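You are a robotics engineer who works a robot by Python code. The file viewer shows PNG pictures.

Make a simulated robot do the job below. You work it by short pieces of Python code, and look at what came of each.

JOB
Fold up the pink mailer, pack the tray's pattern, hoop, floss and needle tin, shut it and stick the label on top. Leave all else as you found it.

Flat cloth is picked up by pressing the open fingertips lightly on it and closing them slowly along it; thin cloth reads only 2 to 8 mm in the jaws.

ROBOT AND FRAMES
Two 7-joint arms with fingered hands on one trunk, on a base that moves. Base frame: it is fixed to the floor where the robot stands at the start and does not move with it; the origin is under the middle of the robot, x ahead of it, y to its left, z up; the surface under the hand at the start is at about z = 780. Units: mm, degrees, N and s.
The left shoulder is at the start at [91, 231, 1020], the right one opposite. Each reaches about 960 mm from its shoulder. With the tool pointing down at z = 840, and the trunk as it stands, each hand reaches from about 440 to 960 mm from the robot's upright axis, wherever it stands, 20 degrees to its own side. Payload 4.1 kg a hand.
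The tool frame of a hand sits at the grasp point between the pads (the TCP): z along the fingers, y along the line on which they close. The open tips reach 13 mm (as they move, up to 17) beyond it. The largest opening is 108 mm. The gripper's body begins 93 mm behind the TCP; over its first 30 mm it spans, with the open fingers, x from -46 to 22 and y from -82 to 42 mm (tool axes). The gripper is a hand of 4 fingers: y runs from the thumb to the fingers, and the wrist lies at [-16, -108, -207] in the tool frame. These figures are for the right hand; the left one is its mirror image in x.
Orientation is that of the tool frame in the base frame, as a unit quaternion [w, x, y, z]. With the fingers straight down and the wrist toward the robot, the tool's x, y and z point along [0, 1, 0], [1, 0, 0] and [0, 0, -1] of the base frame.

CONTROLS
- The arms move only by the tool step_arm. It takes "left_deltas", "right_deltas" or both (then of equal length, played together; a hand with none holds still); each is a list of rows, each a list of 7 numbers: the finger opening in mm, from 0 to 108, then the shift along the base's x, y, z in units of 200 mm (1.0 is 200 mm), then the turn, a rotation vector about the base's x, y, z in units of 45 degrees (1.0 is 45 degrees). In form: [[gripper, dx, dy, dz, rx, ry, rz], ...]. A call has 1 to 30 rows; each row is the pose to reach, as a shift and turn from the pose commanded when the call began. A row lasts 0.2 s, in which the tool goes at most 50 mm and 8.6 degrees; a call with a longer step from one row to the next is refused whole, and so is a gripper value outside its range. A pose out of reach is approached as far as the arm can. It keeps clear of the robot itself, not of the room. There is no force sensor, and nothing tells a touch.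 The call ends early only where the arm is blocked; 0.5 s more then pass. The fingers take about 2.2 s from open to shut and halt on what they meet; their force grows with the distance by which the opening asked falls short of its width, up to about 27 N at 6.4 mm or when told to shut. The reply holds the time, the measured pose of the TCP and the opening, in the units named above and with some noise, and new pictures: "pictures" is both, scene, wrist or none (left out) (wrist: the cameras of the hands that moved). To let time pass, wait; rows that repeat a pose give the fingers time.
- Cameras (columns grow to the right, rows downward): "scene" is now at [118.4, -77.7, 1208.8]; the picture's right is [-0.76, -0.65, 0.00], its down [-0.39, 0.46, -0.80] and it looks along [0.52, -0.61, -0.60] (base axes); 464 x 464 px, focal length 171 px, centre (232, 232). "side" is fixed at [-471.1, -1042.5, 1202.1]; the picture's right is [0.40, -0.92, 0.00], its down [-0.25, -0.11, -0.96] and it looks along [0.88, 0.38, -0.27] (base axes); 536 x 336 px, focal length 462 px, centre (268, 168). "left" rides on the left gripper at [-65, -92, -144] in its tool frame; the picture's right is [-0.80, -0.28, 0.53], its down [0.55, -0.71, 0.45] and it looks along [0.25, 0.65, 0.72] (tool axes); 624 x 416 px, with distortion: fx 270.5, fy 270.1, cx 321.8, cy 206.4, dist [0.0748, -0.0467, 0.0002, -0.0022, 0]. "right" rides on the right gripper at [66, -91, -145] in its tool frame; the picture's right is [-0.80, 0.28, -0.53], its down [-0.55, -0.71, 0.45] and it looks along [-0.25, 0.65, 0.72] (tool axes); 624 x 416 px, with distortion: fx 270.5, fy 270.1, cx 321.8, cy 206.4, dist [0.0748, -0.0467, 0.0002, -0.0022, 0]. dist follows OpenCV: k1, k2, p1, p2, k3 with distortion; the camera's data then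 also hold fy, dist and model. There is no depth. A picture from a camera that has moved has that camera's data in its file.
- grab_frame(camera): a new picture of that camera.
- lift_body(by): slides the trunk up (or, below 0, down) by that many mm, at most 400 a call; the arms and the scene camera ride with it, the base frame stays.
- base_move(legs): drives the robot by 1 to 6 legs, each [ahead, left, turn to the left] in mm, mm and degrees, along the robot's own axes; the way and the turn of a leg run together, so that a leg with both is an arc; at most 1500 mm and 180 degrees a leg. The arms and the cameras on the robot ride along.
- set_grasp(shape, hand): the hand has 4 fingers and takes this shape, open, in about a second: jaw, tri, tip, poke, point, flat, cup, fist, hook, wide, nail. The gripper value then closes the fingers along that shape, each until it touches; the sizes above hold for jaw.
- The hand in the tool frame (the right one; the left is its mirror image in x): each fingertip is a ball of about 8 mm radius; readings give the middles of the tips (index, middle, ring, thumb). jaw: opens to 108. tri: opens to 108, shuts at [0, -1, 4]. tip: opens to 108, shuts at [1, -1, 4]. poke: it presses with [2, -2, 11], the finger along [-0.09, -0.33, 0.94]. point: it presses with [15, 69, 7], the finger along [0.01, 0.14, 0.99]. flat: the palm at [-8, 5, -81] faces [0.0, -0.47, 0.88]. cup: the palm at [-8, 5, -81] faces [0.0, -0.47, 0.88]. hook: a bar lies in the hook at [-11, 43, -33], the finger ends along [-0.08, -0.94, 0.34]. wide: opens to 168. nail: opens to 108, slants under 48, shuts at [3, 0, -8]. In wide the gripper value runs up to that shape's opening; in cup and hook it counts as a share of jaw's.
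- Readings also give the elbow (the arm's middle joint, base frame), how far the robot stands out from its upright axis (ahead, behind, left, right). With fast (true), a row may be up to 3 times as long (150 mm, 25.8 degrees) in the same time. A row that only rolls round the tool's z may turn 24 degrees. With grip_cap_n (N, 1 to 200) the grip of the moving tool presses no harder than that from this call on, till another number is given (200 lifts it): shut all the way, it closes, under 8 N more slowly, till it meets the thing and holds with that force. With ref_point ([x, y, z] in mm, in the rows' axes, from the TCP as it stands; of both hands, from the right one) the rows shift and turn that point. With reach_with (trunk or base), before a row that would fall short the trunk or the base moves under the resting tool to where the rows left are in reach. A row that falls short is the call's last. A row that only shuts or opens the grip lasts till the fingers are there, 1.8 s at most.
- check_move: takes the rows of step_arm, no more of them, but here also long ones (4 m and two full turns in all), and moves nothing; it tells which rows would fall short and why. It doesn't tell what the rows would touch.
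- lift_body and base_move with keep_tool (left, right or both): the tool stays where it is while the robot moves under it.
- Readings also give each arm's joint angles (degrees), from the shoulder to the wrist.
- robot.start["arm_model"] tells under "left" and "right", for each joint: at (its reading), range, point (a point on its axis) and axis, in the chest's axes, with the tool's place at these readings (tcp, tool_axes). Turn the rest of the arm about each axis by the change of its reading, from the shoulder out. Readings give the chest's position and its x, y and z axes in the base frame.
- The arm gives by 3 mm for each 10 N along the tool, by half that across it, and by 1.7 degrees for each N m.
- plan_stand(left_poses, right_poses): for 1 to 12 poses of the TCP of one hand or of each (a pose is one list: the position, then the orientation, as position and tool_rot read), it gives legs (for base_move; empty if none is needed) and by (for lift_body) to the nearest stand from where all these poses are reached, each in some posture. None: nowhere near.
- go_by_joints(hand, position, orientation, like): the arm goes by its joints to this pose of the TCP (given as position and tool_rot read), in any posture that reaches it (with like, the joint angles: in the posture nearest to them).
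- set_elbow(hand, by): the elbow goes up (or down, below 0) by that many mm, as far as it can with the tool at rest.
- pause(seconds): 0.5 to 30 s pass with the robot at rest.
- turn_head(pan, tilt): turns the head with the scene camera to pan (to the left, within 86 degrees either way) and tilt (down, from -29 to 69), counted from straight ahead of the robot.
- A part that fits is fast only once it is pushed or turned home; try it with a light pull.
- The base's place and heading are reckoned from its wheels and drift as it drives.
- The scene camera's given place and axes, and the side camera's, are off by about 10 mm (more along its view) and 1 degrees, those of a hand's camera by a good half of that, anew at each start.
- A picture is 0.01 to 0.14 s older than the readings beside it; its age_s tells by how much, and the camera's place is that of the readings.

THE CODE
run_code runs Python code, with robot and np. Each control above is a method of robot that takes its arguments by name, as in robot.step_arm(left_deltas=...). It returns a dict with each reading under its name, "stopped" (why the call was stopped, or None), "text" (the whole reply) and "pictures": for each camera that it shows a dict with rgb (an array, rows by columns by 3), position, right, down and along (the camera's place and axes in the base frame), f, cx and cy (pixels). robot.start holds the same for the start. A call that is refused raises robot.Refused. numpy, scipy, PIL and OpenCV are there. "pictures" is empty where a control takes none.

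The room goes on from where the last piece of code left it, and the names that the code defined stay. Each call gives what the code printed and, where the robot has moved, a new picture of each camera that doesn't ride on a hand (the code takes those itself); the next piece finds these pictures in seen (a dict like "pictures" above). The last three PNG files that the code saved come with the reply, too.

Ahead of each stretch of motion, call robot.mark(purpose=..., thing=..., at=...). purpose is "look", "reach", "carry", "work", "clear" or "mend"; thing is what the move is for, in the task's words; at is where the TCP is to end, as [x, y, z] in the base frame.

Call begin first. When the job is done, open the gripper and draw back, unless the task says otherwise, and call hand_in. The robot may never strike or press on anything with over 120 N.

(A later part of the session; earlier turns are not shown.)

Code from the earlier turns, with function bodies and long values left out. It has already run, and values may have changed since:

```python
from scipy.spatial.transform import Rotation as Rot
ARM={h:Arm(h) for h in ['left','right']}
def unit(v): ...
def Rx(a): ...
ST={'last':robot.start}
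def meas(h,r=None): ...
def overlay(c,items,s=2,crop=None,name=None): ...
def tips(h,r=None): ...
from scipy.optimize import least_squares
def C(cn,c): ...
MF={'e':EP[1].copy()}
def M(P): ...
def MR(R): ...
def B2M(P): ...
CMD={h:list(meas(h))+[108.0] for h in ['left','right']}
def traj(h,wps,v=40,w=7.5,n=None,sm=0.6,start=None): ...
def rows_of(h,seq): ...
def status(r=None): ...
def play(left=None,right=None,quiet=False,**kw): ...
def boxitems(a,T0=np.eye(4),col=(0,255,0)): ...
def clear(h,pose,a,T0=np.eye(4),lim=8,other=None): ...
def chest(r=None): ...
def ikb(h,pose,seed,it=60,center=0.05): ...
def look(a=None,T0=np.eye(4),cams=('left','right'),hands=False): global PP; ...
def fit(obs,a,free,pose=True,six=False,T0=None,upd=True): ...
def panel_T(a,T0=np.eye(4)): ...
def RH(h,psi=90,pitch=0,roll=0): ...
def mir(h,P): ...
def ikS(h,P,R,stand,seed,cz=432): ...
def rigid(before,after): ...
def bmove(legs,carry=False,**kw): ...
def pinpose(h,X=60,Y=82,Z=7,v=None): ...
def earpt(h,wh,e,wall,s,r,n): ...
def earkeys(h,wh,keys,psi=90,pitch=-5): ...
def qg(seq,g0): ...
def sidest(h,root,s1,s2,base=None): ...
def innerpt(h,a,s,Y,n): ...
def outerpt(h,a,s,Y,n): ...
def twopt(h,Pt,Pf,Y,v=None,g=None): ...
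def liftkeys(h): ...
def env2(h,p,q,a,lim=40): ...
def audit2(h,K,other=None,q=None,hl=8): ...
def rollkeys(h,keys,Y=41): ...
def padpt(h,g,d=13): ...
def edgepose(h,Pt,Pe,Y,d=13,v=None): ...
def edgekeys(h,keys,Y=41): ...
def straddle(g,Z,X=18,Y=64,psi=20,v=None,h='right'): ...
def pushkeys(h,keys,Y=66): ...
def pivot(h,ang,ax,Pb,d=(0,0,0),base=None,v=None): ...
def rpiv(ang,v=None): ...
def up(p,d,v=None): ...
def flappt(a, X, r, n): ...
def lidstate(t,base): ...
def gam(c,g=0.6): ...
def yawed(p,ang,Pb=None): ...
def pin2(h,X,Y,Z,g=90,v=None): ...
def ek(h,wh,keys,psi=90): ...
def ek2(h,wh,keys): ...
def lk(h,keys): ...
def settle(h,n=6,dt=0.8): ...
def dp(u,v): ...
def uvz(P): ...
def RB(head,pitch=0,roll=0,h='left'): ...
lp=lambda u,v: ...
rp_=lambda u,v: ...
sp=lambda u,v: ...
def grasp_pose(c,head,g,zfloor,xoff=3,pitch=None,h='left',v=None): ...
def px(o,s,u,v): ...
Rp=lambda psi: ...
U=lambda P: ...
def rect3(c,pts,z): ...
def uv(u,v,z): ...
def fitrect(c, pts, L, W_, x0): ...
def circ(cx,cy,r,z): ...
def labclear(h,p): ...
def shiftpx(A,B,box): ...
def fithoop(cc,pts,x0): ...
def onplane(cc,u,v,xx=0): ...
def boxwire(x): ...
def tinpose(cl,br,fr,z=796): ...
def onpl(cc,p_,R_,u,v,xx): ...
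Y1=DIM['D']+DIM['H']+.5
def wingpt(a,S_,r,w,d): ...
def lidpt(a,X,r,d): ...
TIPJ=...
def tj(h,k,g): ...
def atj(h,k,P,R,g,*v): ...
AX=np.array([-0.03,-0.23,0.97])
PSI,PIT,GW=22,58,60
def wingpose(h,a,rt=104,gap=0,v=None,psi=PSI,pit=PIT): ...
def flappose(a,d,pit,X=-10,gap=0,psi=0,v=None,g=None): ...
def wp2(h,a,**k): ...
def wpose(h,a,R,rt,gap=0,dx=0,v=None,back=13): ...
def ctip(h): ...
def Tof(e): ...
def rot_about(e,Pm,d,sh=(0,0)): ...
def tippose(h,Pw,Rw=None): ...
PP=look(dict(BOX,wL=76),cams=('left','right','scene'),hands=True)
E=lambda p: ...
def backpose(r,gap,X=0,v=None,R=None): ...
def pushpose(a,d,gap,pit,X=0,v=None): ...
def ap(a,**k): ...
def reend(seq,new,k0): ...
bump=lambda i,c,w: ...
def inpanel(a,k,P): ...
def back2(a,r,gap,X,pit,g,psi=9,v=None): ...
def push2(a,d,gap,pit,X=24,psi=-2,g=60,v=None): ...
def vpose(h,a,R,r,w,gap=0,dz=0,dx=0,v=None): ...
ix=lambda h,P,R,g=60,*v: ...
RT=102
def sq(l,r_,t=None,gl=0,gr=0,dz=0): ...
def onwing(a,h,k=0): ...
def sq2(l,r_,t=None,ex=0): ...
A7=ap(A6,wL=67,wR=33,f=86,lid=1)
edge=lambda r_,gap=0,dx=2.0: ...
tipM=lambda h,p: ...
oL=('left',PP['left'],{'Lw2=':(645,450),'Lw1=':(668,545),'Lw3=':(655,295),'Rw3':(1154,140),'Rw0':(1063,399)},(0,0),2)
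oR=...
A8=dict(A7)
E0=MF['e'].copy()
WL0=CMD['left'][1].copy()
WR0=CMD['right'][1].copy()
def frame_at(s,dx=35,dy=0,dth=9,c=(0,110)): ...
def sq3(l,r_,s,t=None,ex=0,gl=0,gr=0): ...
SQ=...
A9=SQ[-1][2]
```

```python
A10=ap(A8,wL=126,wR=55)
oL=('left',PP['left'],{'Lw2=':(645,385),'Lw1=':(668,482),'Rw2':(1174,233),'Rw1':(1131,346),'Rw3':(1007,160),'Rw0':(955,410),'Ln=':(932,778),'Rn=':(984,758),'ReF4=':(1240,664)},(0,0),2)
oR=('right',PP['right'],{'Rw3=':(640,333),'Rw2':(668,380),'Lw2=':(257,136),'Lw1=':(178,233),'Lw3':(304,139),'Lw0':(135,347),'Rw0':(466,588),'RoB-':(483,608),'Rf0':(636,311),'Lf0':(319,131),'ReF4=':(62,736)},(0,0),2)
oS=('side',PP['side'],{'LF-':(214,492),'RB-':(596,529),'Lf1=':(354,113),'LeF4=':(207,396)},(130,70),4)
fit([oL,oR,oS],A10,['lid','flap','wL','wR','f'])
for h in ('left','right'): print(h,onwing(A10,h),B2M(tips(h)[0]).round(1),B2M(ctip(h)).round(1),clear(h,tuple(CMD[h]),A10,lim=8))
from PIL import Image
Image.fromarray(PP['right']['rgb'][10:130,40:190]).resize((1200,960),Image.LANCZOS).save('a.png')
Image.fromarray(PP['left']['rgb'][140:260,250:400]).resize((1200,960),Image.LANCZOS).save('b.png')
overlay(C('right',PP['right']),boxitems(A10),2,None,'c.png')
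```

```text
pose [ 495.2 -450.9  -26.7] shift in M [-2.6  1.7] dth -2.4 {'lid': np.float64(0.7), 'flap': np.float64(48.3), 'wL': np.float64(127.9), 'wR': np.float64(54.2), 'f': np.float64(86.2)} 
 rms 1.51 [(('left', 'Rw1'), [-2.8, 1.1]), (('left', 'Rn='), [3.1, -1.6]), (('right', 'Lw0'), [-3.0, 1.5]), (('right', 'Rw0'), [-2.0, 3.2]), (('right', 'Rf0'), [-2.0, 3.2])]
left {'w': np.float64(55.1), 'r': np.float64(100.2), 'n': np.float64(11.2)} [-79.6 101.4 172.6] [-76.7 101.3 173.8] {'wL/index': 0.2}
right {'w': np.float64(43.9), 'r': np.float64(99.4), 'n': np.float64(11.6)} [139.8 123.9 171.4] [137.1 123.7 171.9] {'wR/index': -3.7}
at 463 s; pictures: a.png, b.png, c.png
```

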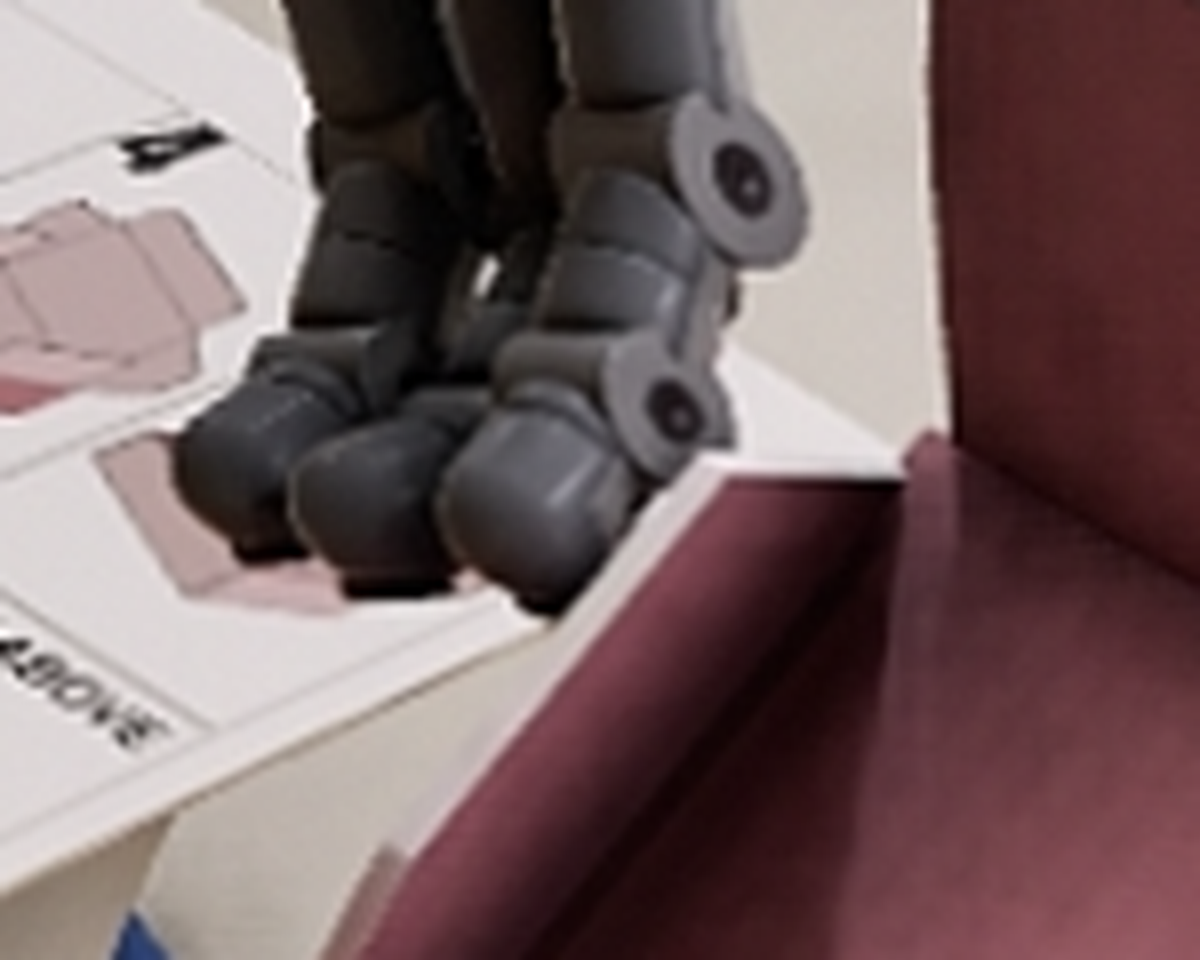

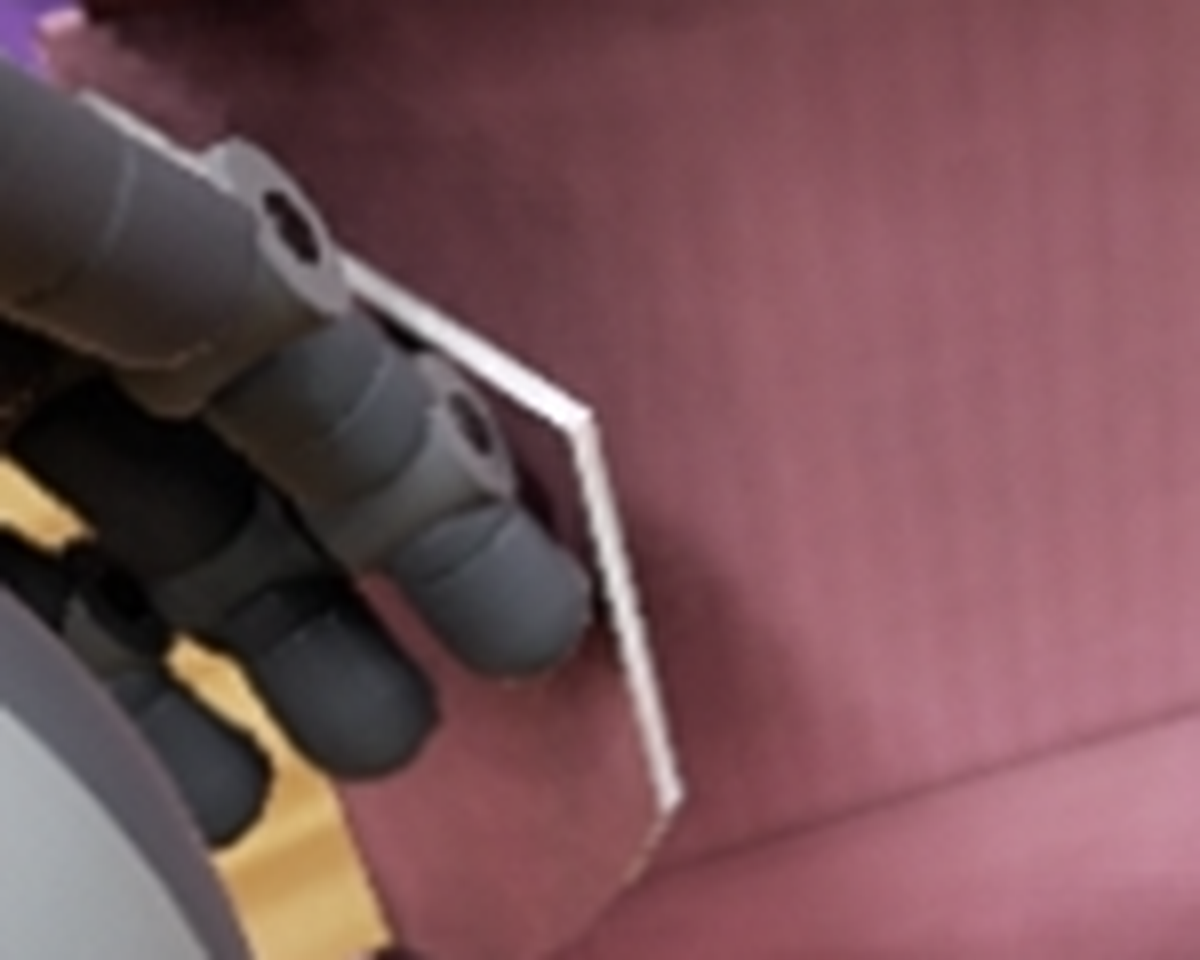

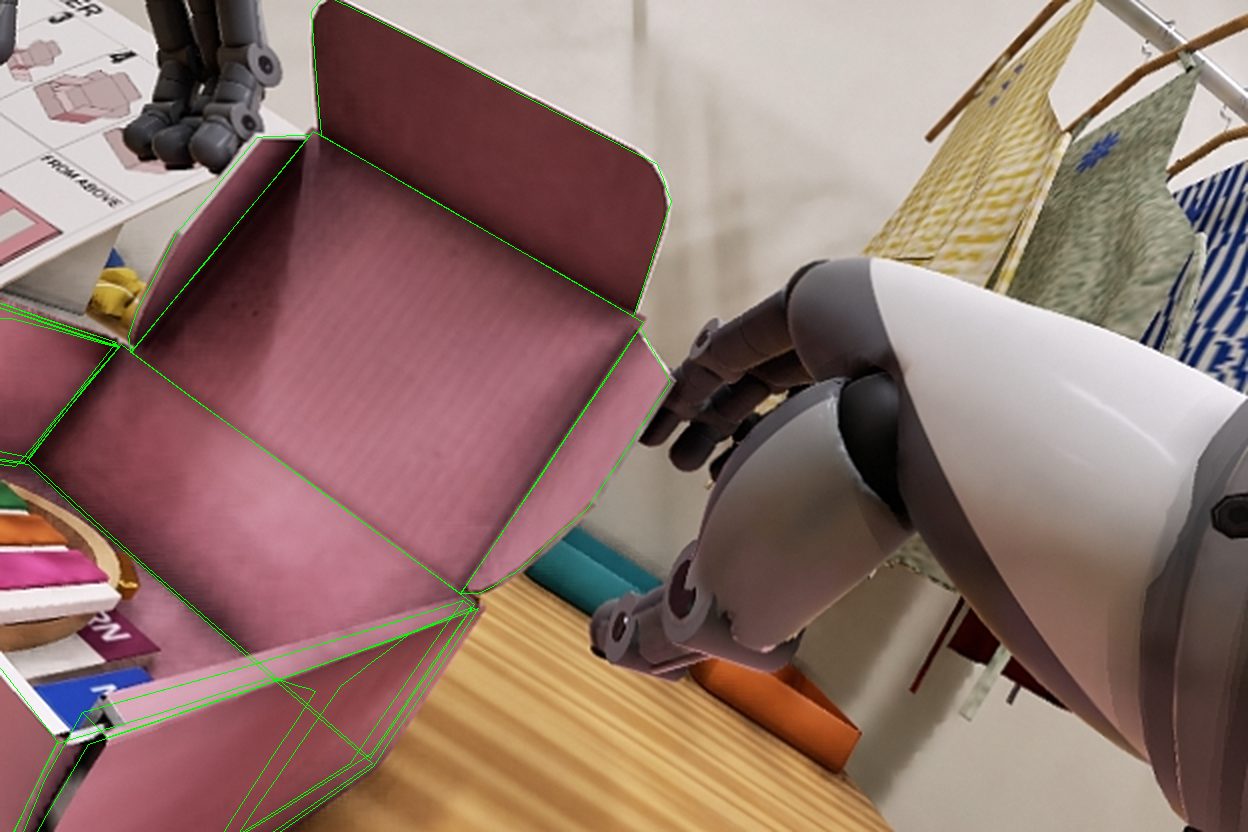

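```python
def forkpose(a,gam,rho,rt,w,gap=0,fgap=0,g=None,pit=0,dP=(0,0,0),rot=None,v=None):
    """left thumb on the left wing, index/middle behind the lid; turns with the lid"""
    th=a['lid']+a['b']-90
    R=Rx(th if rot is None else rot)@RH('left',gam,pit,rho)
    T=wingpt(a,'L',rt,w,8.2+gap)+np.array(dP,float)
    def miss(g):
        p=T-R@tj('left','thumb',g)
        return min(-inpanel(a,'lid',p+R@tj('left',k,g))[2] for k in ('index','middle'))-8.2-fgap
    if g is None:
        from scipy.optimize import brentq
        g=brentq(miss,-15,108)
    return atj('left','thumb',T,R,g,*([v] if v else []))
A11=ap(A10,wL=67,wR=32,lid=1,flap=49)
for gam,rho,pit in [(27,53,0),(27,45,0),(22,60,0),(27,53,-12)]:
    print('----',gam,rho,pit)
    K=[]
    for l,t in [(67,1),(98,1),(128,1),(128,25),(128,55),(128,69)]:
        a=ap(A11,wL=l,lid=t); p=forkpose(a,gam,rho,104,34.5-8*np.radians(l-67),pit=pit); K.append((p,a))
    audit2('left',K,hl=7)
    p,a=K[2]; print([ (k,(inpanel(a,'lid',B2M(p[0]+p[1]@tj('left',k,p[2])))-[0,Y1,0]).round(1)) for k in TIPJ])
```

```text
---- 27 53 0
[-116.  145.  178.] 29 [69, 17, -145, 4, 57, 96, 142] ERR 263 {} {'lid/index': -0.7, 'lid/middle': 5.3, 'wL/index': 1.7, 'wL/middle': 5.4, 'wL/thumb': -1.5}
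[-98. 143. 179.] 32 [68, 17, -145, 19, 64, 102, 144] ERR 398 {} {'lid/index': -0.8, 'lid/middle': 4.9, 'wL/thumb': -1.5}
[-86. 146. 178.] 26 [60, 11, -145, 4, 73, 102, 161] ERR 452 {'table/fore': 11, 'tray/fore': 31, 'box/fore': 25} {'lid/index': -0.6, 'lid/middle': 4.9, 'wL/thumb': -0.7}
[-86. 103. 167.] 26 [66, 8, -97, 4, 9, 110, 119] ERR 470 {'box/wr': -28} {'lid/index': -0.6, 'lid/middle': 4.9, 'wL/thumb': -0.7}
[-86.  62. 130.] 26 [39, 23, -6, 46, -68, 71, 101]  {} {'lid/index': -0.6, 'lid/middle': 4.9, 'wL/thumb': -0.7}
[-86.  50. 107.] 26 [35, 21, -5, 45, -61, 73, 82]  {'table/fore': 29, 'tray/fore': 7} {'lid/index': -0.6, 'lid/middle': 4.9, 'wL/thumb': -0.7}
[('index', array([-69.1, 111.1,  -8.2])), ('middle', array([-79.1,  96.1, -13.3])), ('thumb', array([-95.1, 104. ,  27. ]))]
---- 27 45 0
[-116.  145.  179.] 29 [75, 21, -145, 4, 50, 88, 135] ERR 173 {} {'lid/index': -0.6, 'lid/middle': 6.5, 'wL/index': 2.4, 'wL/middle': 6.5, 'wL/thumb': -1.4}
[-98. 143. 179.] 33 [79, 22, -145, 11, 48, 82, 131] ERR 138 {} {'lid/index': -0.7, 'lid/middle': 5.8, 'wL/thumb': -1.4}
[-86. 146. 178.] 27 [68, 13, -145, 4, 57, 94, 145] ERR 332 {} {'lid/index': -0.6, 'lid/middle': 5.9, 'wL/thumb': -0.7}
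[-86. 103. 167.] 27 [55, 32, -32, 38, -63, 66, 129]  {} {'lid/index': -0.6, 'lid/middle': 5.9, 'wL/thumb': -0.7}
[-86.  62. 130.] 27 [35, 30, -21, 57, -56, 55, 98]  {} {'lid/index': -0.6, 'lid/middle': 5.9, 'wL/thumb': -0.7}
[-86.  50. 107.] 27 [30, 25, -16, 56, -50, 59, 77]  {'table/fore': 30, 'tray/fore': 8} {'lid/index': -0.6, 'lid/middle': 5.9, 'wL/thumb': -0.7}
[('index', array([-68. , 110.1,  -8.2])), ('middle', array([-79.8,  96.8, -14.2])), ('thumb', array([-95.1, 104. ,  27. ]))]
---- 22 60 0
[-119.  144.  178.] 26 [51, 7, -145, 4, 83, 104, 170] ERR 579 {'table/wr': -44, 'tray/wr': 24, 'box/wr': 20} {'lid/index': -0.6, 'lid/middle': 5.5, 'wL/index': -0.4, 'wL/middle': 5.5, 'wL/thumb': -1.5}
[-101.  143.  178.] 29 [73, 21, -145, 5, 63, 88, 141] ERR 168 {} {'lid/index': -0.6, 'lid/middle': 3.3, 'wL/thumb': -1.5}
[-89. 146. 178.] 24 [68, 17, -145, 4, 67, 91, 149] ERR 223 {} {'lid/index': -0.5, 'lid/middle': 3.4, 'wL/thumb': -0.8}
[-89. 103. 166.] 24 [64, 14, -102, 4, 20, 95, 121] ERR 259 {} {'lid/index': -0.5, 'lid/middle': 3.4, 'wL/thumb': -0.8}
[-89.  62. 130.] 24 [86, 10, 145, 65, 131, 111, 57] ERR 150 {} {'lid/index': -0.5, 'lid/middle': 3.4, 'wL/thumb': -0.8}
[-89.  50. 106.] 24 [73, 5, 145, 50, 153, 113, 53] ERR 30 {'table/fore': 27, 'tray/fore': 5} {'lid/index': -0.5, 'lid/middle': 3.4, 'wL/thumb': -0.8}
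[('index', array([-74.2, 111.7,  -8.2])), ('middle', array([-82.9,  95.5, -11.7])), ('thumb', array([-95.1, 104. ,  27. ]))]
---- 27 53 -12
[-116.  145.  174.] 28 [53, -1, -145, 4, 81, 113, 170] ERR 703 {'table/wr': -44, 'box/wr': -37} {'lid/index': -0.8, 'lid/middle': 3.1, 'wL/index': 1.6, 'wL/middle': 3.1, 'wL/thumb': -1.5}
[-98. 143. 173.] 32 [57, 4, -145, 4, 85, 113, 170] ERR 608 {'table/fore': -29, 'box/wr': -40} {'lid/index': -0.9, 'lid/middle': 1.9, 'lid/ring': 5.9, 'wL/ring': 6.1, 'wL/thumb': -1.3}
[-86. 146. 174.] 26 [88, 32, -145, 45, 58, 90, 130] ERR 311 {} {'lid/index': -0.8, 'lid/middle': 2.0, 'lid/ring': 6.0, 'wL/thumb': -0.5}
[-86. 105. 163.] 26 [79, 38, -122, 40, 25, 61, 116]  {} {'lid/index': -0.8, 'lid/middle': 2.0, 'lid/ring': 6.0, 'wL/thumb': -0.5}
[-86.  65. 127.] 26 [62, 52, -92, 68, 22, 39, 75]  {} {'lid/index': -0.8, 'lid/middle': 2.0, 'lid/ring': 6.0, 'wL/thumb': -0.5}
[-86.  54. 105.] 26 [51, 50, -79, 69, 21, 41, 57]  {} {'lid/index': -0.8, 'lid/middle': 2.0, 'lid/ring': 6.0, 'wL/thumb': -0.5}
[('index', array([-69.1, 102.1,  -8.2])), ('middle', array([-80.6,  87.4, -10.6])), ('thumb', array([-95.1, 104. ,  27. ]))]
at 463 s; pictures: none, as the robot has not moved
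```

```python
c,A=chest(); q=np.array(ST['last']['left_joint angles'],float); _,_,Ps=ikb('left',meas('left'),q,5,0.0); print(Ps.round())
print([np.linalg.norm(Ps[i]-Ps[j]).round() for i,j in [(1,3),(3,5),(1,5)]], vars(ARM['left']).keys())
```

```text
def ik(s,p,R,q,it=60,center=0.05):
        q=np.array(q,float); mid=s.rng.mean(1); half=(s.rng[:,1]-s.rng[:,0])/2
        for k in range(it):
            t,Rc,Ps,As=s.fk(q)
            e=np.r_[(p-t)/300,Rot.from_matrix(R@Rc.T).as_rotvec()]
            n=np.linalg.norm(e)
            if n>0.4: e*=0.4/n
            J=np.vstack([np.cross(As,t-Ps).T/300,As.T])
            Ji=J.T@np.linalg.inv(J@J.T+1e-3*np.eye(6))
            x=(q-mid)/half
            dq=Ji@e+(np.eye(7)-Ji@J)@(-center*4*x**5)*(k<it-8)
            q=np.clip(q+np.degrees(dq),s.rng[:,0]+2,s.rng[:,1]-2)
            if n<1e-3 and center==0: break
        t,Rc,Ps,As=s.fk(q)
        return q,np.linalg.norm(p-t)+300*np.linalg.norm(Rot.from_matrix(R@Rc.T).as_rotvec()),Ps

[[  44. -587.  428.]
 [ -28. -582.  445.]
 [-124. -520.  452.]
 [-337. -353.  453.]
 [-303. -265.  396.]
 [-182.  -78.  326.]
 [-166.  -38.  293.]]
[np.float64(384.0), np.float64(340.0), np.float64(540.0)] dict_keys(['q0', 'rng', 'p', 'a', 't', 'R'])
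at 463 s; pictures: none, as the robot has not moved
```

```python
def ikls(h,pose,seed,wq=0.02):
    c,A=chest(); p=A.T@(pose[0]-c); R=A.T@pose[1]; s=ARM[h]; seed=np.clip(np.array(seed,float),s.rng[:,0]+3,s.rng[:,1]-3)
    def f(q):
        t,Rc,_,_=s.fk(q); return np.r_[p-t,300*Rot.from_matrix(R@Rc.T).as_rotvec(),wq*(q-seed)]
    r=least_squares(f,seed,bounds=(s.rng[:,0]+2,s.rng[:,1]-2)); q=r.x; _,_,Ps,_=s.fk(q)
    return q,np.linalg.norm(f(q)[:6]),B2M(c+Ps@A.T)
def audit3(h,K,other=None,q=None,hl=8,skip=()):
    q=np.array(ST['last'][h+'_joint angles'] if q is None else q,float)
    for p,a in K:
        q,e,Ps=ikls(h,p,q)
        print(B2M(p[0]).round(),round(p[2]),q.round().astype(int).tolist(),'' if e<2 else 'ERR %.0f'%e,env2(h,p,q,a),{str(k):v for k,v in clear(h,p,a,lim=hl,other=other).items() if not k.startswith(('table',)+tuple(skip))})
    return q
def RF(gam,rho,pit):  # lean about the box's X after heading and roll
    return Rx(pit)@RH('left',gam,0,rho)
def forkpose(a,R,rt,w,gap=0,fgap=0,g=None,dP=(0,0,0),v=None):
    from scipy.optimize import brentq
    T=wingpt(a,'L',rt,w,8.2+gap)+np.array(dP,float)
    def miss(g):
        p=T-np.array(dP,float)-R@tj('left','thumb',g)
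        return min(-inpanel(a,'lid',p+R@tj('left',k,g))[2] for k in ('index','middle'))-8.2-fgap
    if g is None: g=brentq(miss,-15,108)
    return atj('left','thumb',T,R,g,*([v] if v else []))
def nailmargin(R,n,thumb):
    d=R.T@n; u=np.array([0,-0.25 if thumb else 0.25,0.97]); return round(5.5*abs(d[0])+11*(d@u),1)
for gam,rho,pit in [(27,53,20),(27,53,30),(22,45,20),(18,55,15),(18,45,10)]:
    print('----',gam,rho,pit); K=[]
    for l,t in [(67,1),(128,1),(128,25),(128,55),(128,69)]:
        a=ap(A11,wL=l,lid=t); R=RF(gam,rho,pit+0.55*t); p=forkpose(a,R,100,34.5-8*np.radians(l-67)); K.append((p,a))
        T=panel_T(a); print('   nail',nailmargin(R,T['wL'][:3,2],True),nailmargin(R,T['lid'][:3,2],False),end='')
    print(); audit3('left',K,hl=7)
    for p,a in (K[1],K[3]): print([ (k,(inpanel(a,'lid',B2M(p[0]+p[1]@tj('left',k,p[2])))-[0,Y1,0]).round().tolist()) for k in TIPJ])
```

```text
---- 27 53 20
   nail 11.1 2.0   nail 3.3 2.0   nail 2.8 2.5   nail 2.4 3.0   nail 2.4 3.2
[-115.  145.  183.] 35 [77, 29, -145, 19, 56, 75, 109] ERR 19 {} {'lid/index': -0.4, 'wL/index': 3.6, 'wL/thumb': -1.6}
[-85. 146. 183.] 33 [78, 26, -145, 19, 56, 74, 110] ERR 11 {} {'lid/index': -0.4, 'wL/thumb': -1.1}
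[-86. 103. 167.] 29 [83, 40, -133, 55, 55, 61, 78]  {} {'lid/index': -0.5, 'wL/thumb': -0.9}
[-86.  66. 127.] 26 [77, 47, -124, 68, 58, 58, 50]  {} {'lid/index': -0.7, 'lid/middle': 4.0, 'wL/thumb': -0.7}
[-86.  57. 104.] 26 [72, 46, -121, 67, 59, 61, 40]  {} {'lid/index': -0.7, 'lid/middle': 2.2, 'lid/ring': 6.4, 'wL/thumb': -0.6}
[('index', [-66.0, 122.0, -8.0]), ('middle', [-76.0, 109.0, -18.0]), ('thumb', [-95.0, 100.0, 27.0])]
[('index', [-69.0, 105.0, -8.0]), ('middle', [-79.0, 90.0, -12.0]), ('thumb', [-95.0, 100.0, 27.0])]
---- 27 53 30
   nail 10.8 1.5   nail 3.8 1.5   nail 3.2 2.0   nail 2.7 2.7   nail 2.5 2.9
[-113.  145.  188.] 42 [77, 28, -145, 20, 61, 76, 99] ERR 7 {} {'lid/index': -0.2, 'flap/index': 2.1, 'wL/index': 3.1, 'wL/thumb': -1.6}
[-83. 146. 188.] 39 [78, 28, -143, 24, 59, 73, 97]  {} {'lid/index': -0.2, 'flap/index': 2.5, 'wL/thumb': -1.3}
[-85. 101. 171.] 32 [84, 42, -132, 61, 61, 61, 63]  {} {'lid/index': -0.4, 'wL/thumb': -1.0}
[-86.  63. 129.] 28 [76, 47, -125, 70, 63, 62, 37]  {} {'lid/index': -0.6, 'lid/middle': 6.7, 'wL/thumb': -0.8}
[-86.  54. 105.] 27 [71, 45, -122, 67, 63, 67, 28]  {} {'lid/index': -0.6, 'lid/middle': 5.0, 'wL/thumb': -0.7}
[('index', [-63.0, 130.0, -8.0]), ('middle', [-73.0, 120.0, -20.0]), ('thumb', [-95.0, 100.0, 27.0])]
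[('index', [-68.0, 111.0, -8.0]), ('middle', [-79.0, 97.0, -15.0]), ('thumb', [-95.0, 100.0, 27.0])]
---- 22 45 20
   nail 10.8 0.3   nail 4.4 0.3   nail 3.8 1.1   nail 3.2 1.9   nail 3.0 2.3
[-117.  144.  183.] 33 [78, 37, -118, 35, 30, 58, 107]  {} {'lid/index': -0.1, 'wL/index': 1.6, 'wL/thumb': -1.3}
[-87. 146. 182.] 30 [79, 39, -116, 42, 29, 52, 106]  {} {'lid/index': -0.1, 'flap/index': 5.9, 'wL/thumb': -1.1}
[-88. 103. 167.] 26 [70, 50, -98, 66, 27, 37, 83]  {} {'lid/index': -0.3, 'wL/thumb': -0.9}
[-88.  66. 127.] 24 [53, 52, -80, 74, 27, 35, 58]  {} {'lid/index': -0.5, 'lid/middle': 4.1, 'wL/thumb': -0.7}
[-88.  57. 104.] 24 [47, 49, -75, 72, 27, 39, 48]  {'tray/fore': 36} {'lid/index': -0.6, 'lid/middle': 2.5, 'lid/ring': 6.5, 'wL/thumb': -0.6}
[('index', [-70.0, 120.0, -8.0]), ('middle', [-82.0, 110.0, -18.0]), ('thumb', [-95.0, 100.0, 27.0])]
[('index', [-72.0, 104.0, -8.0]), ('middle', [-85.0, 90.0, -12.0]), ('thumb', [-95.0, 100.0, 27.0])]
---- 18 55 15
   nail 11.8 0.6   nail 4.8 0.6   nail 4.5 0.9   nail 4.3 1.3   nail 4.2 1.8
[-120.  144.  180.] 29 [76, 29, -145, 20, 59, 73, 117] ERR 8 {} {'lid/index': -0.3, 'wL/index': -0.2, 'wL/thumb': -1.4}
[-90. 146. 180.] 26 [76, 27, -144, 20, 59, 71, 117]  {} {'lid/index': -0.2, 'wL/thumb': -1.1}
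[-90. 103. 165.] 23 [83, 42, -132, 60, 61, 57, 81]  {} {'lid/index': -0.3, 'lid/middle': 4.8, 'wL/thumb': -0.9}
[-91.  67. 125.] 22 [75, 46, -123, 68, 64, 59, 54]  {} {'lid/index': -0.4, 'lid/middle': 1.0, 'lid/ring': 3.2, 'wL/ring': 4.4, 'wL/thumb': -0.7}
[-90.  59. 103.] 22 [70, 45, -121, 66, 65, 63, 45]  {'tray/fore': 37} {'lid/index': 0.1, 'lid/middle': -0.2, 'lid/ring': 0.6, 'wL/ring': 2.1, 'wL/thumb': -0.7}
[('index', [-75.0, 118.0, -8.0]), ('middle', [-85.0, 104.0, -16.0]), ('thumb', [-95.0, 100.0, 27.0])]
[('index', [-77.0, 102.0, -8.0]), ('middle', [-87.0, 86.0, -9.0]), ('thumb', [-95.0, 100.0, 27.0])]
---- 18 45 10
   nail 11.3 0.2   nail 4.6 0.2   nail 4.1 0.9   nail 3.7 1.7   nail 3.6 2.4
[-120.  144.  178.] 27 [79, 35, -127, 29, 33, 61, 119]  {} {'lid/index': -0.2, 'wL/index': -0.1, 'wL/thumb': -1.2}
[-90. 145. 178.] 25 [81, 36, -125, 39, 31, 54, 118]  {} {'lid/index': -0.2, 'lid/middle': 6.8, 'wL/thumb': -0.9}
[-90. 104. 163.] 23 [74, 50, -105, 65, 29, 36, 94]  {} {'lid/index': -0.3, 'lid/middle': 4.2, 'wL/thumb': -0.7}
[-90.  68. 125.] 22 [56, 53, -84, 75, 29, 31, 67]  {} {'lid/index': -0.5, 'lid/middle': 0.8, 'lid/ring': 3.1, 'wL/ring': 3.4, 'wL/thumb': -0.6}
[-90.  60. 102.] 24 [50, 51, -78, 74, 29, 34, 57]  {} {'lid/index': -0.0, 'lid/middle': -0.3, 'lid/ring': 0.8, 'wL/ring': 1.3, 'wL/thumb': -0.6}
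[('index', [-75.0, 113.0, -8.0]), ('middle', [-87.0, 101.0, -15.0]), ('thumb', [-95.0, 100.0, 27.0])]
[('index', [-75.0, 98.0, -8.0]), ('middle', [-88.0, 84.0, -9.0]), ('thumb', [-95.0, 100.0, 27.0])]
at 463 s; pictures: none, as the robot has not moved
```

```python
Rl0=MR(np.eye(3)).T@CMD['left'][1]; Rr0=MR(np.eye(3)).T@CMD['right'][1]
RFK=RF(19,43,15); RPR=RH('right',14,55,0)
def edgeP(a,R,gap=0,dx=1.0,back=22,rt=93):
    ax=R@AX; hz=unit(ax*[1,1,0]); n=np.array([hz[1],-hz[0],0]); sw=90-np.degrees(np.arctan2(-hz[0],hz[1])); ph=a['wR']
    if ph<=sw: P=wingpt(a,'R',rt+back*abs(ax[2]),61,0)+(9+gap)*n+back*ax
    else: P=wingpt(a,'R',rt,61-back*np.linalg.norm(ax[:2])-8*np.radians(ph-sw),9+gap)
    return atj('right','index',P+[dx,0,0],R,GW)
dR0=B2M(ctip('right'))-tipM('right',edgeP(A10,Rr0,rt=99)); print(dR0)
sl=lambda Ra,Rb,s: Rot.from_rotvec(s*Rot.from_matrix(Rb@Ra.T).as_rotvec()).as_matrix()@Ra
LA=[121,111,100,89,79,71,67]; RA=[32+22.2*(l-67)/61 for l in LA]
uL=[ix('left',wingpt(ap(A11,wL=l),'L',101,55-1.2*i,8.6+0.3*i),Rl0) for i,l in enumerate(LA)]
uR=[up(edgeP(ap(A11,wR=r_),Rr0,rt=99),dR0*(1-(i+1)/7)) for i,r_ in enumerate(RA)]
uR+=[edgeP(A11,sl(Rr0,RPR,s),g_,rt=99-5*s) for s,g_ in [(0.1,3),(0.35,5),(0.65,5),(0.9,5),(1,5)]]
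F0=forkpose(A11,RFK,100,34.5,fgap=2.0,dP=(-13,0,0)); print('g',F0[2])
uL+=traj('left',[ix('left',[-146,122,176],sl(Rl0,RFK,0.25),55,16),ix('left',[-146,152,184],sl(Rl0,RFK,0.65),44,18),F0+(14,)],start=uL[-1],n=7)
for i,p in enumerate(uL):
    print(tipM('left',p).round(),B2M(p[0]+p[1]@tj('left','thumb',p[2])).round(),{str(k):v for k,v in clear('left',p,ap(A11,wL=LA[min(i,6)]),lim=7).items()})
audit3('left',[(p,A11) for p in uL[8::2]]+[(F0,A11)]); audit3('right',[(uR[-1],A11)])
N=len(uL); print(robot.check_move(left_deltas=rows_of('left',uL),right_deltas=rows_of('right',uR+[uR[-1]]*(N-len(uR))))['text'][:200])
```

```text
[-6.6  3.2  0.6]
g 31.20049389183019
[-84. 100. 173.] [-93.  25. 156.] {'wL/index': -0.3}
[-94.  98. 173.] [-103.   23.  156.] {'wL/index': -0.1}
[-105.   98.  173.] [-114.   23.  156.] {'wL/index': 0.2}
[-115.  101.  173.] [-125.   26.  156.] {'wL/index': 0.4}
[-124.  105.  173.] [-133.   30.  156.] {'wL/index': 0.7}
[-130.  109.  173.] [-140.   34.  156.] {'wL/index': 1.0}
[-133.  112.  173.] [-142.   37.  156.] {'wL/index': 1.3}
[-138.  117.  174.] [-150.   44.  157.] {}
[-144.  125.  177.] [-160.   58.  159.] {}
[-145.  139.  180.] [-165.   78.  163.] {}
[-143.  150.  184.] [-165.   96.  166.] {}
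[-132.  157.  186.] [-156.  108.  169.] {}
[-121.  161.  188.] [-145.  118.  171.] {}
[-115.  163.  189.] [-139.  124.  172.] {'lid/index': 5.7, 'wL/index': 5.7}
[-156.   92.  170.] 54 [65, 59, -71, 87, 93, -25, 25]  {} {}
[-158.  124.  176.] 44 [62, 48, -51, 65, 113, -45, -8]  {} {}
[-138.  141.  180.] 33 [65, 39, -44, 47, 118, -57, -23]  {} {}
[-131.  145.  181.] 31 [67, 36, -42, 41, 119, -61, -27]  {} {'lid/index': 5.7, 'wL/index': 5.7}
[183. 115. 137.] 60 [18, 16, -32, 92, -58, -36, 79]  {} {'wR/index': 6.0}
every row is in reach
left fingertips at the last pose, as now bent (base frame): [[703.0, -431.0, 972.0], [715.0, -423.0, 961.0], [728.0, -413.0, 954.0], [660.0, -372.0, 948.0]]
right fingertips at t
at 463 s; pictures: scene, side
```

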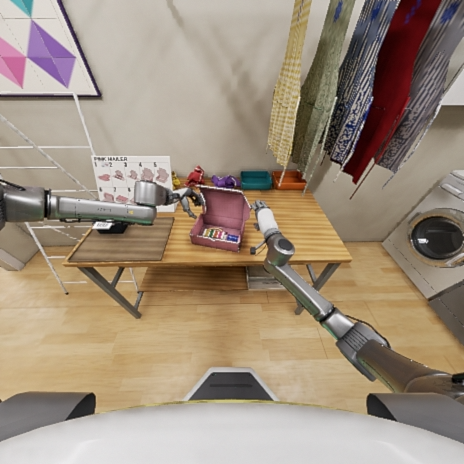

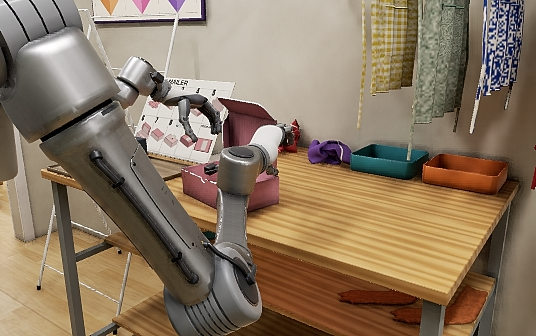

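```python
F0=forkpose(A11,RFK,100,34.5,fgap=3.0,dP=(-18,0,0))
uL=uL[:7]+traj('left',[ix('left',[-147,122,176],sl(Rl0,RFK,0.25),55,16),ix('left',[-148,152,184],sl(Rl0,RFK,0.65),44,18),F0+(14,)],start=uL[6],n=7)
robot.mark(purpose='mend',thing='pink mailer lid wings',at=[float(x) for x in F0[0]])
play(left=uL,right=uR)
look(A11,cams=('left','right','scene'),hands=True)
```

```text
left M [-138.5  148.   180.1] err [-2.3  2.3 -0.9] rot 0.2 gap 32.0 q [79, 37, -127, 32, 35, 59, 112] elb [-229. -263.  399.]
right M [183.3 114.6 137.5] err [ 0.7 -0.6  0.4] rot 0.2 gap 60.8 q [18, 16, -31, 93, -58, -36, 78] elb [ 488. -336.   86.]
at 466 s; pictures: scene, side, a.png, b.png, c.png
```

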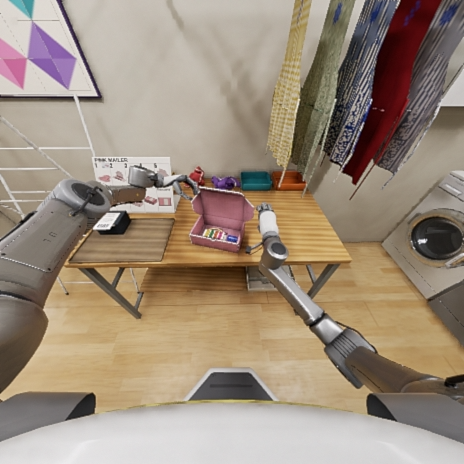

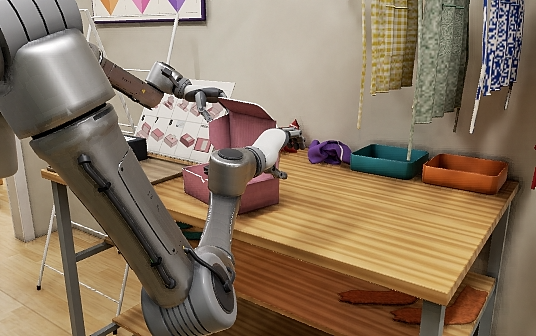

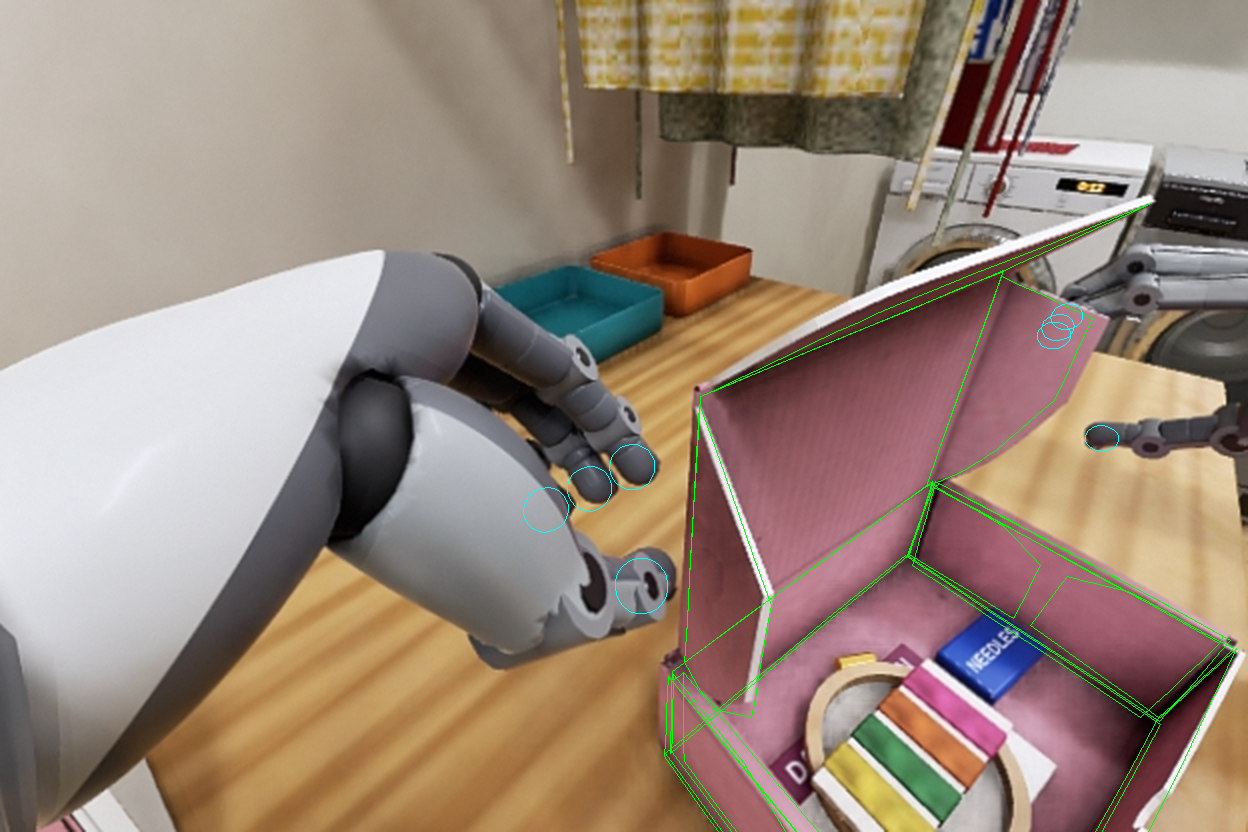

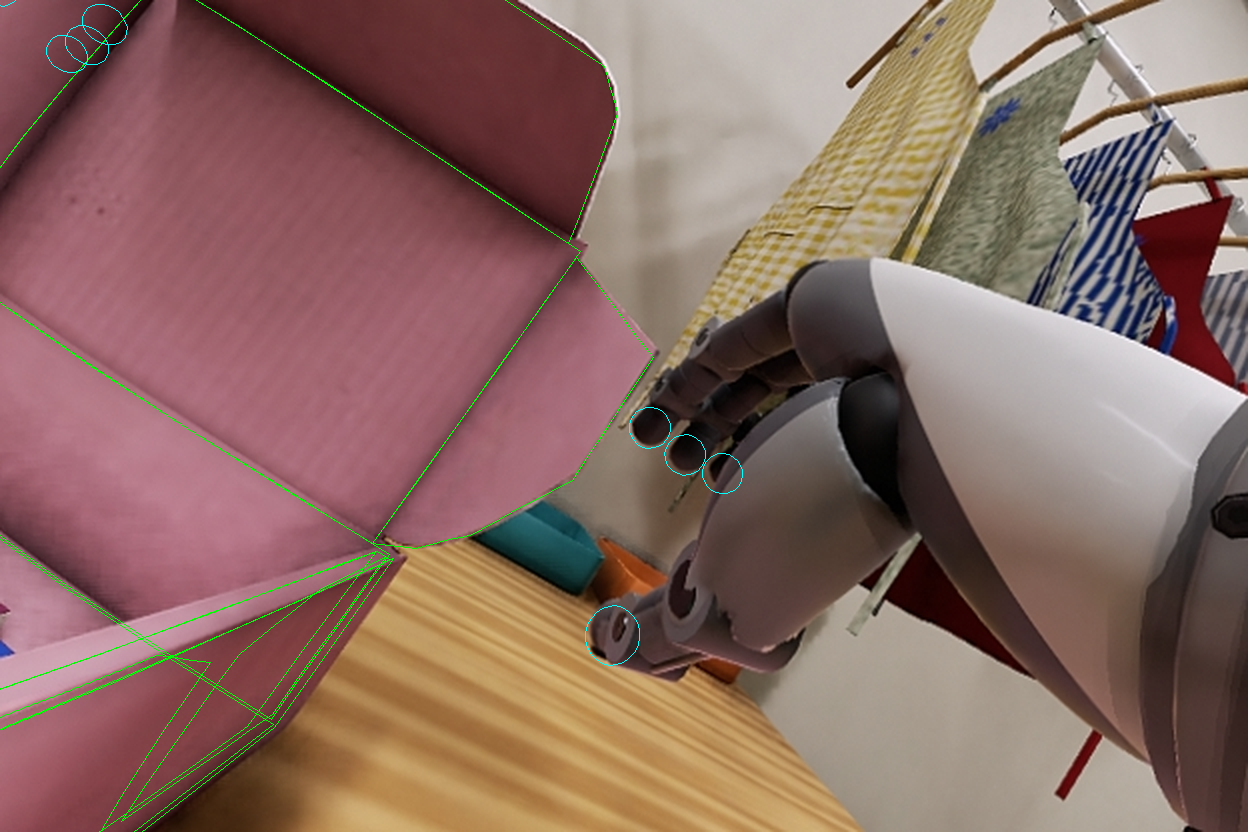

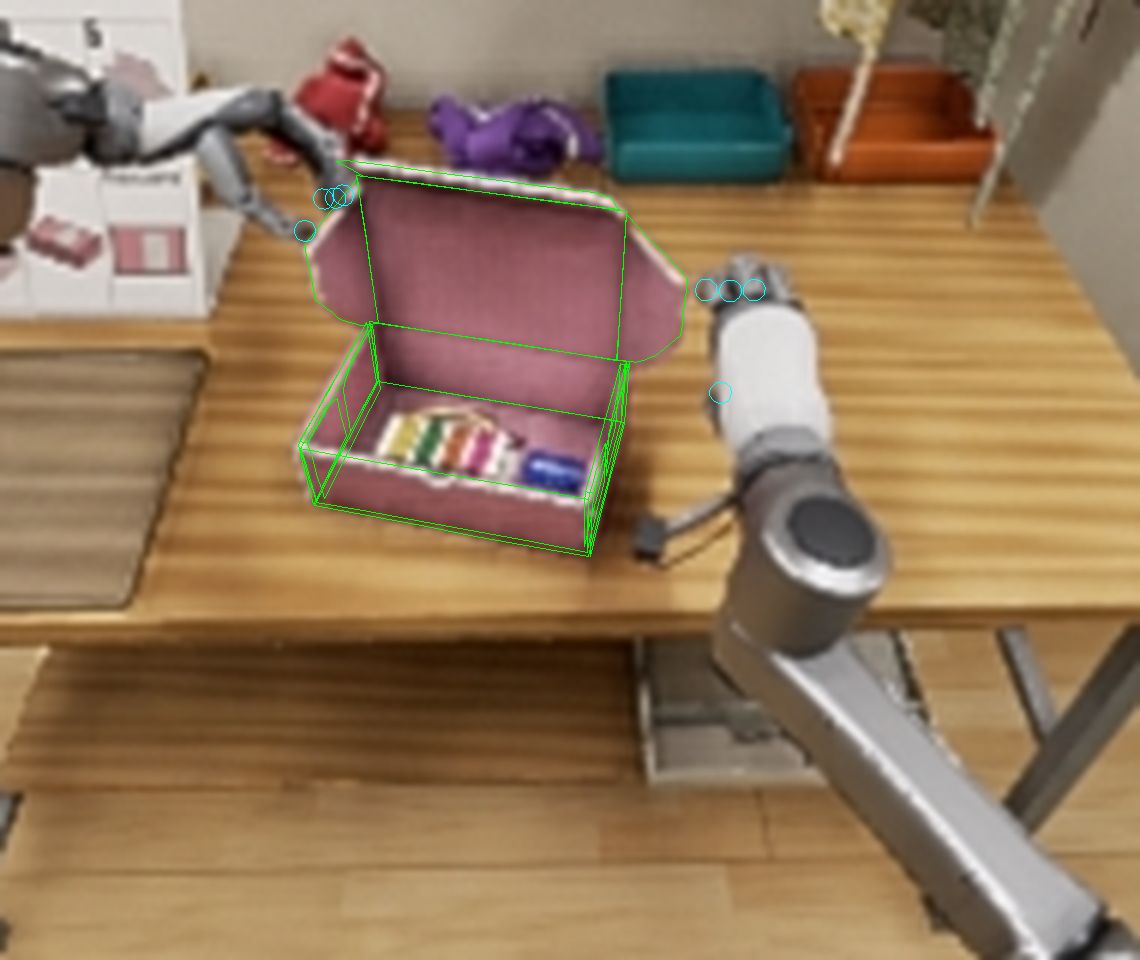

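```python
DL=np.array([1.0,-1.0,0.5])
K=[(67,32,-9,3,2),(67,32,-2,2.5,0),(73,36,-2,2,0),(82,41,-1.5,1.5,0),(92,46,-1,1,0),(102,50,0,0.5,0),(112,53,0,0,0),(121,55,0,0,0),(128,56,0,0,0),(131,56,0,0,0)]
s1=[forkpose(ap(A11,wL=l),RFK,100,np.interp(l,[67,131],[33,27]),fgap=fg,dP=DL+[dx,0,0]) for l,r_,dx,fg,_ in K]
s2=[edgeP(ap(A11,wR=r_),RPR,gr,rt=94) for l,r_,dx,fg,gr in K]
print([round(p[2],1) for p in s1])
gs=[32,32,32,32,32,32,32,28.5,25,21.5]
s1=[forkpose(ap(A11,wL=l),RFK,100,np.interp(l,[67,131],[33,27]),g=g_,dP=DL+[dx,0,0]) for (l,r_,dx,fg,_),g_ in zip(K,gs)]
for p,k in zip(s1,K): print(k[0],{str(a_):v for a_,v in clear('left',p,ap(A11,wL=k[0]),lim=4).items()})
```

```text
[30.8, 30.2, 31.4, 32.7, 33.2, 32.7, 31.1, 29.4, 27.6, 26.8]
67 {'lid/index': 3.6, 'wL/index': 3.6}
67 {'lid/index': 2.9, 'wL/index': 3.3, 'wL/thumb': -0.7}
73 {'lid/index': 1.3, 'wL/index': 3.1, 'wL/thumb': -0.7}
82 {'lid/index': -0.3, 'wL/thumb': -1.1}
92 {'lid/index': -1.2, 'wL/thumb': -1.4}
102 {'lid/index': -1.3, 'wL/thumb': -2.2}
112 {'lid/index': -0.4, 'wL/thumb': -1.9}
121 {'lid/index': -1.9, 'wL/thumb': -1.5}
128 {'lid/index': -3.4, 'wL/thumb': -1.1}
131 {'lid/index': -5.6, 'lid/middle': 2.4, 'wL/thumb': -0.9}
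at 466 s; pictures: none, as the robot has not moved
```

```python
gs=[32,32,32,32,32,32,32,32,28,24]
fy=[0,0,0,0.5,1.5,1.5,0.5,-1,0,1]
s1=[forkpose(ap(A11,wL=l),RFK,100,np.interp(l,[67,131],[33,27]),g=g_,dP=DL+[dx,y_,0]) for (l,r_,dx,fg,_),g_,y_ in zip(K,gs,fy)]
robot.mark(purpose='work',thing='pink mailer lid wings',at=[float(x) for x in s1[-1][0]])
play(left=s1+[s1[-1]],right=s2+[s2[-1]])
A12=ap(A11,wL=132,wR=56); look(A12,cams=('left','right','scene'))
print(onwing(A12,'left',3),[(inpanel(A12,'lid',B2M(t))-[0,Y1,0]).round(1) for t in tips('left')])
```

```text
left M [-87.7 143.3 180.9] err [-1.5 -0.8  0.9] rot 0.4 gap 23.6 q [83, 41, -122, 49, 32, 46, 109] elb [-242. -263.  430.]
right M [160.5  96.  136.4] err [ 0.2  0.2 -0.9] rot 0.3 gap 60.8 q [17, 13, -33, 94, -60, -38, 76] elb [ 470. -346.   81.]
{'w': np.float64(26.3), 'r': np.float64(101.4), 'n': np.float64(6.9)} [array([-74.2, 115.3,  -4.3]), array([-86.3, 105.1, -12.1]), array([-102.1,   96.2,  -15.1]), array([-92.1, 101.4,  25.7])]
at 470 s; pictures: scene, side, a.png, b.png, c.png
```

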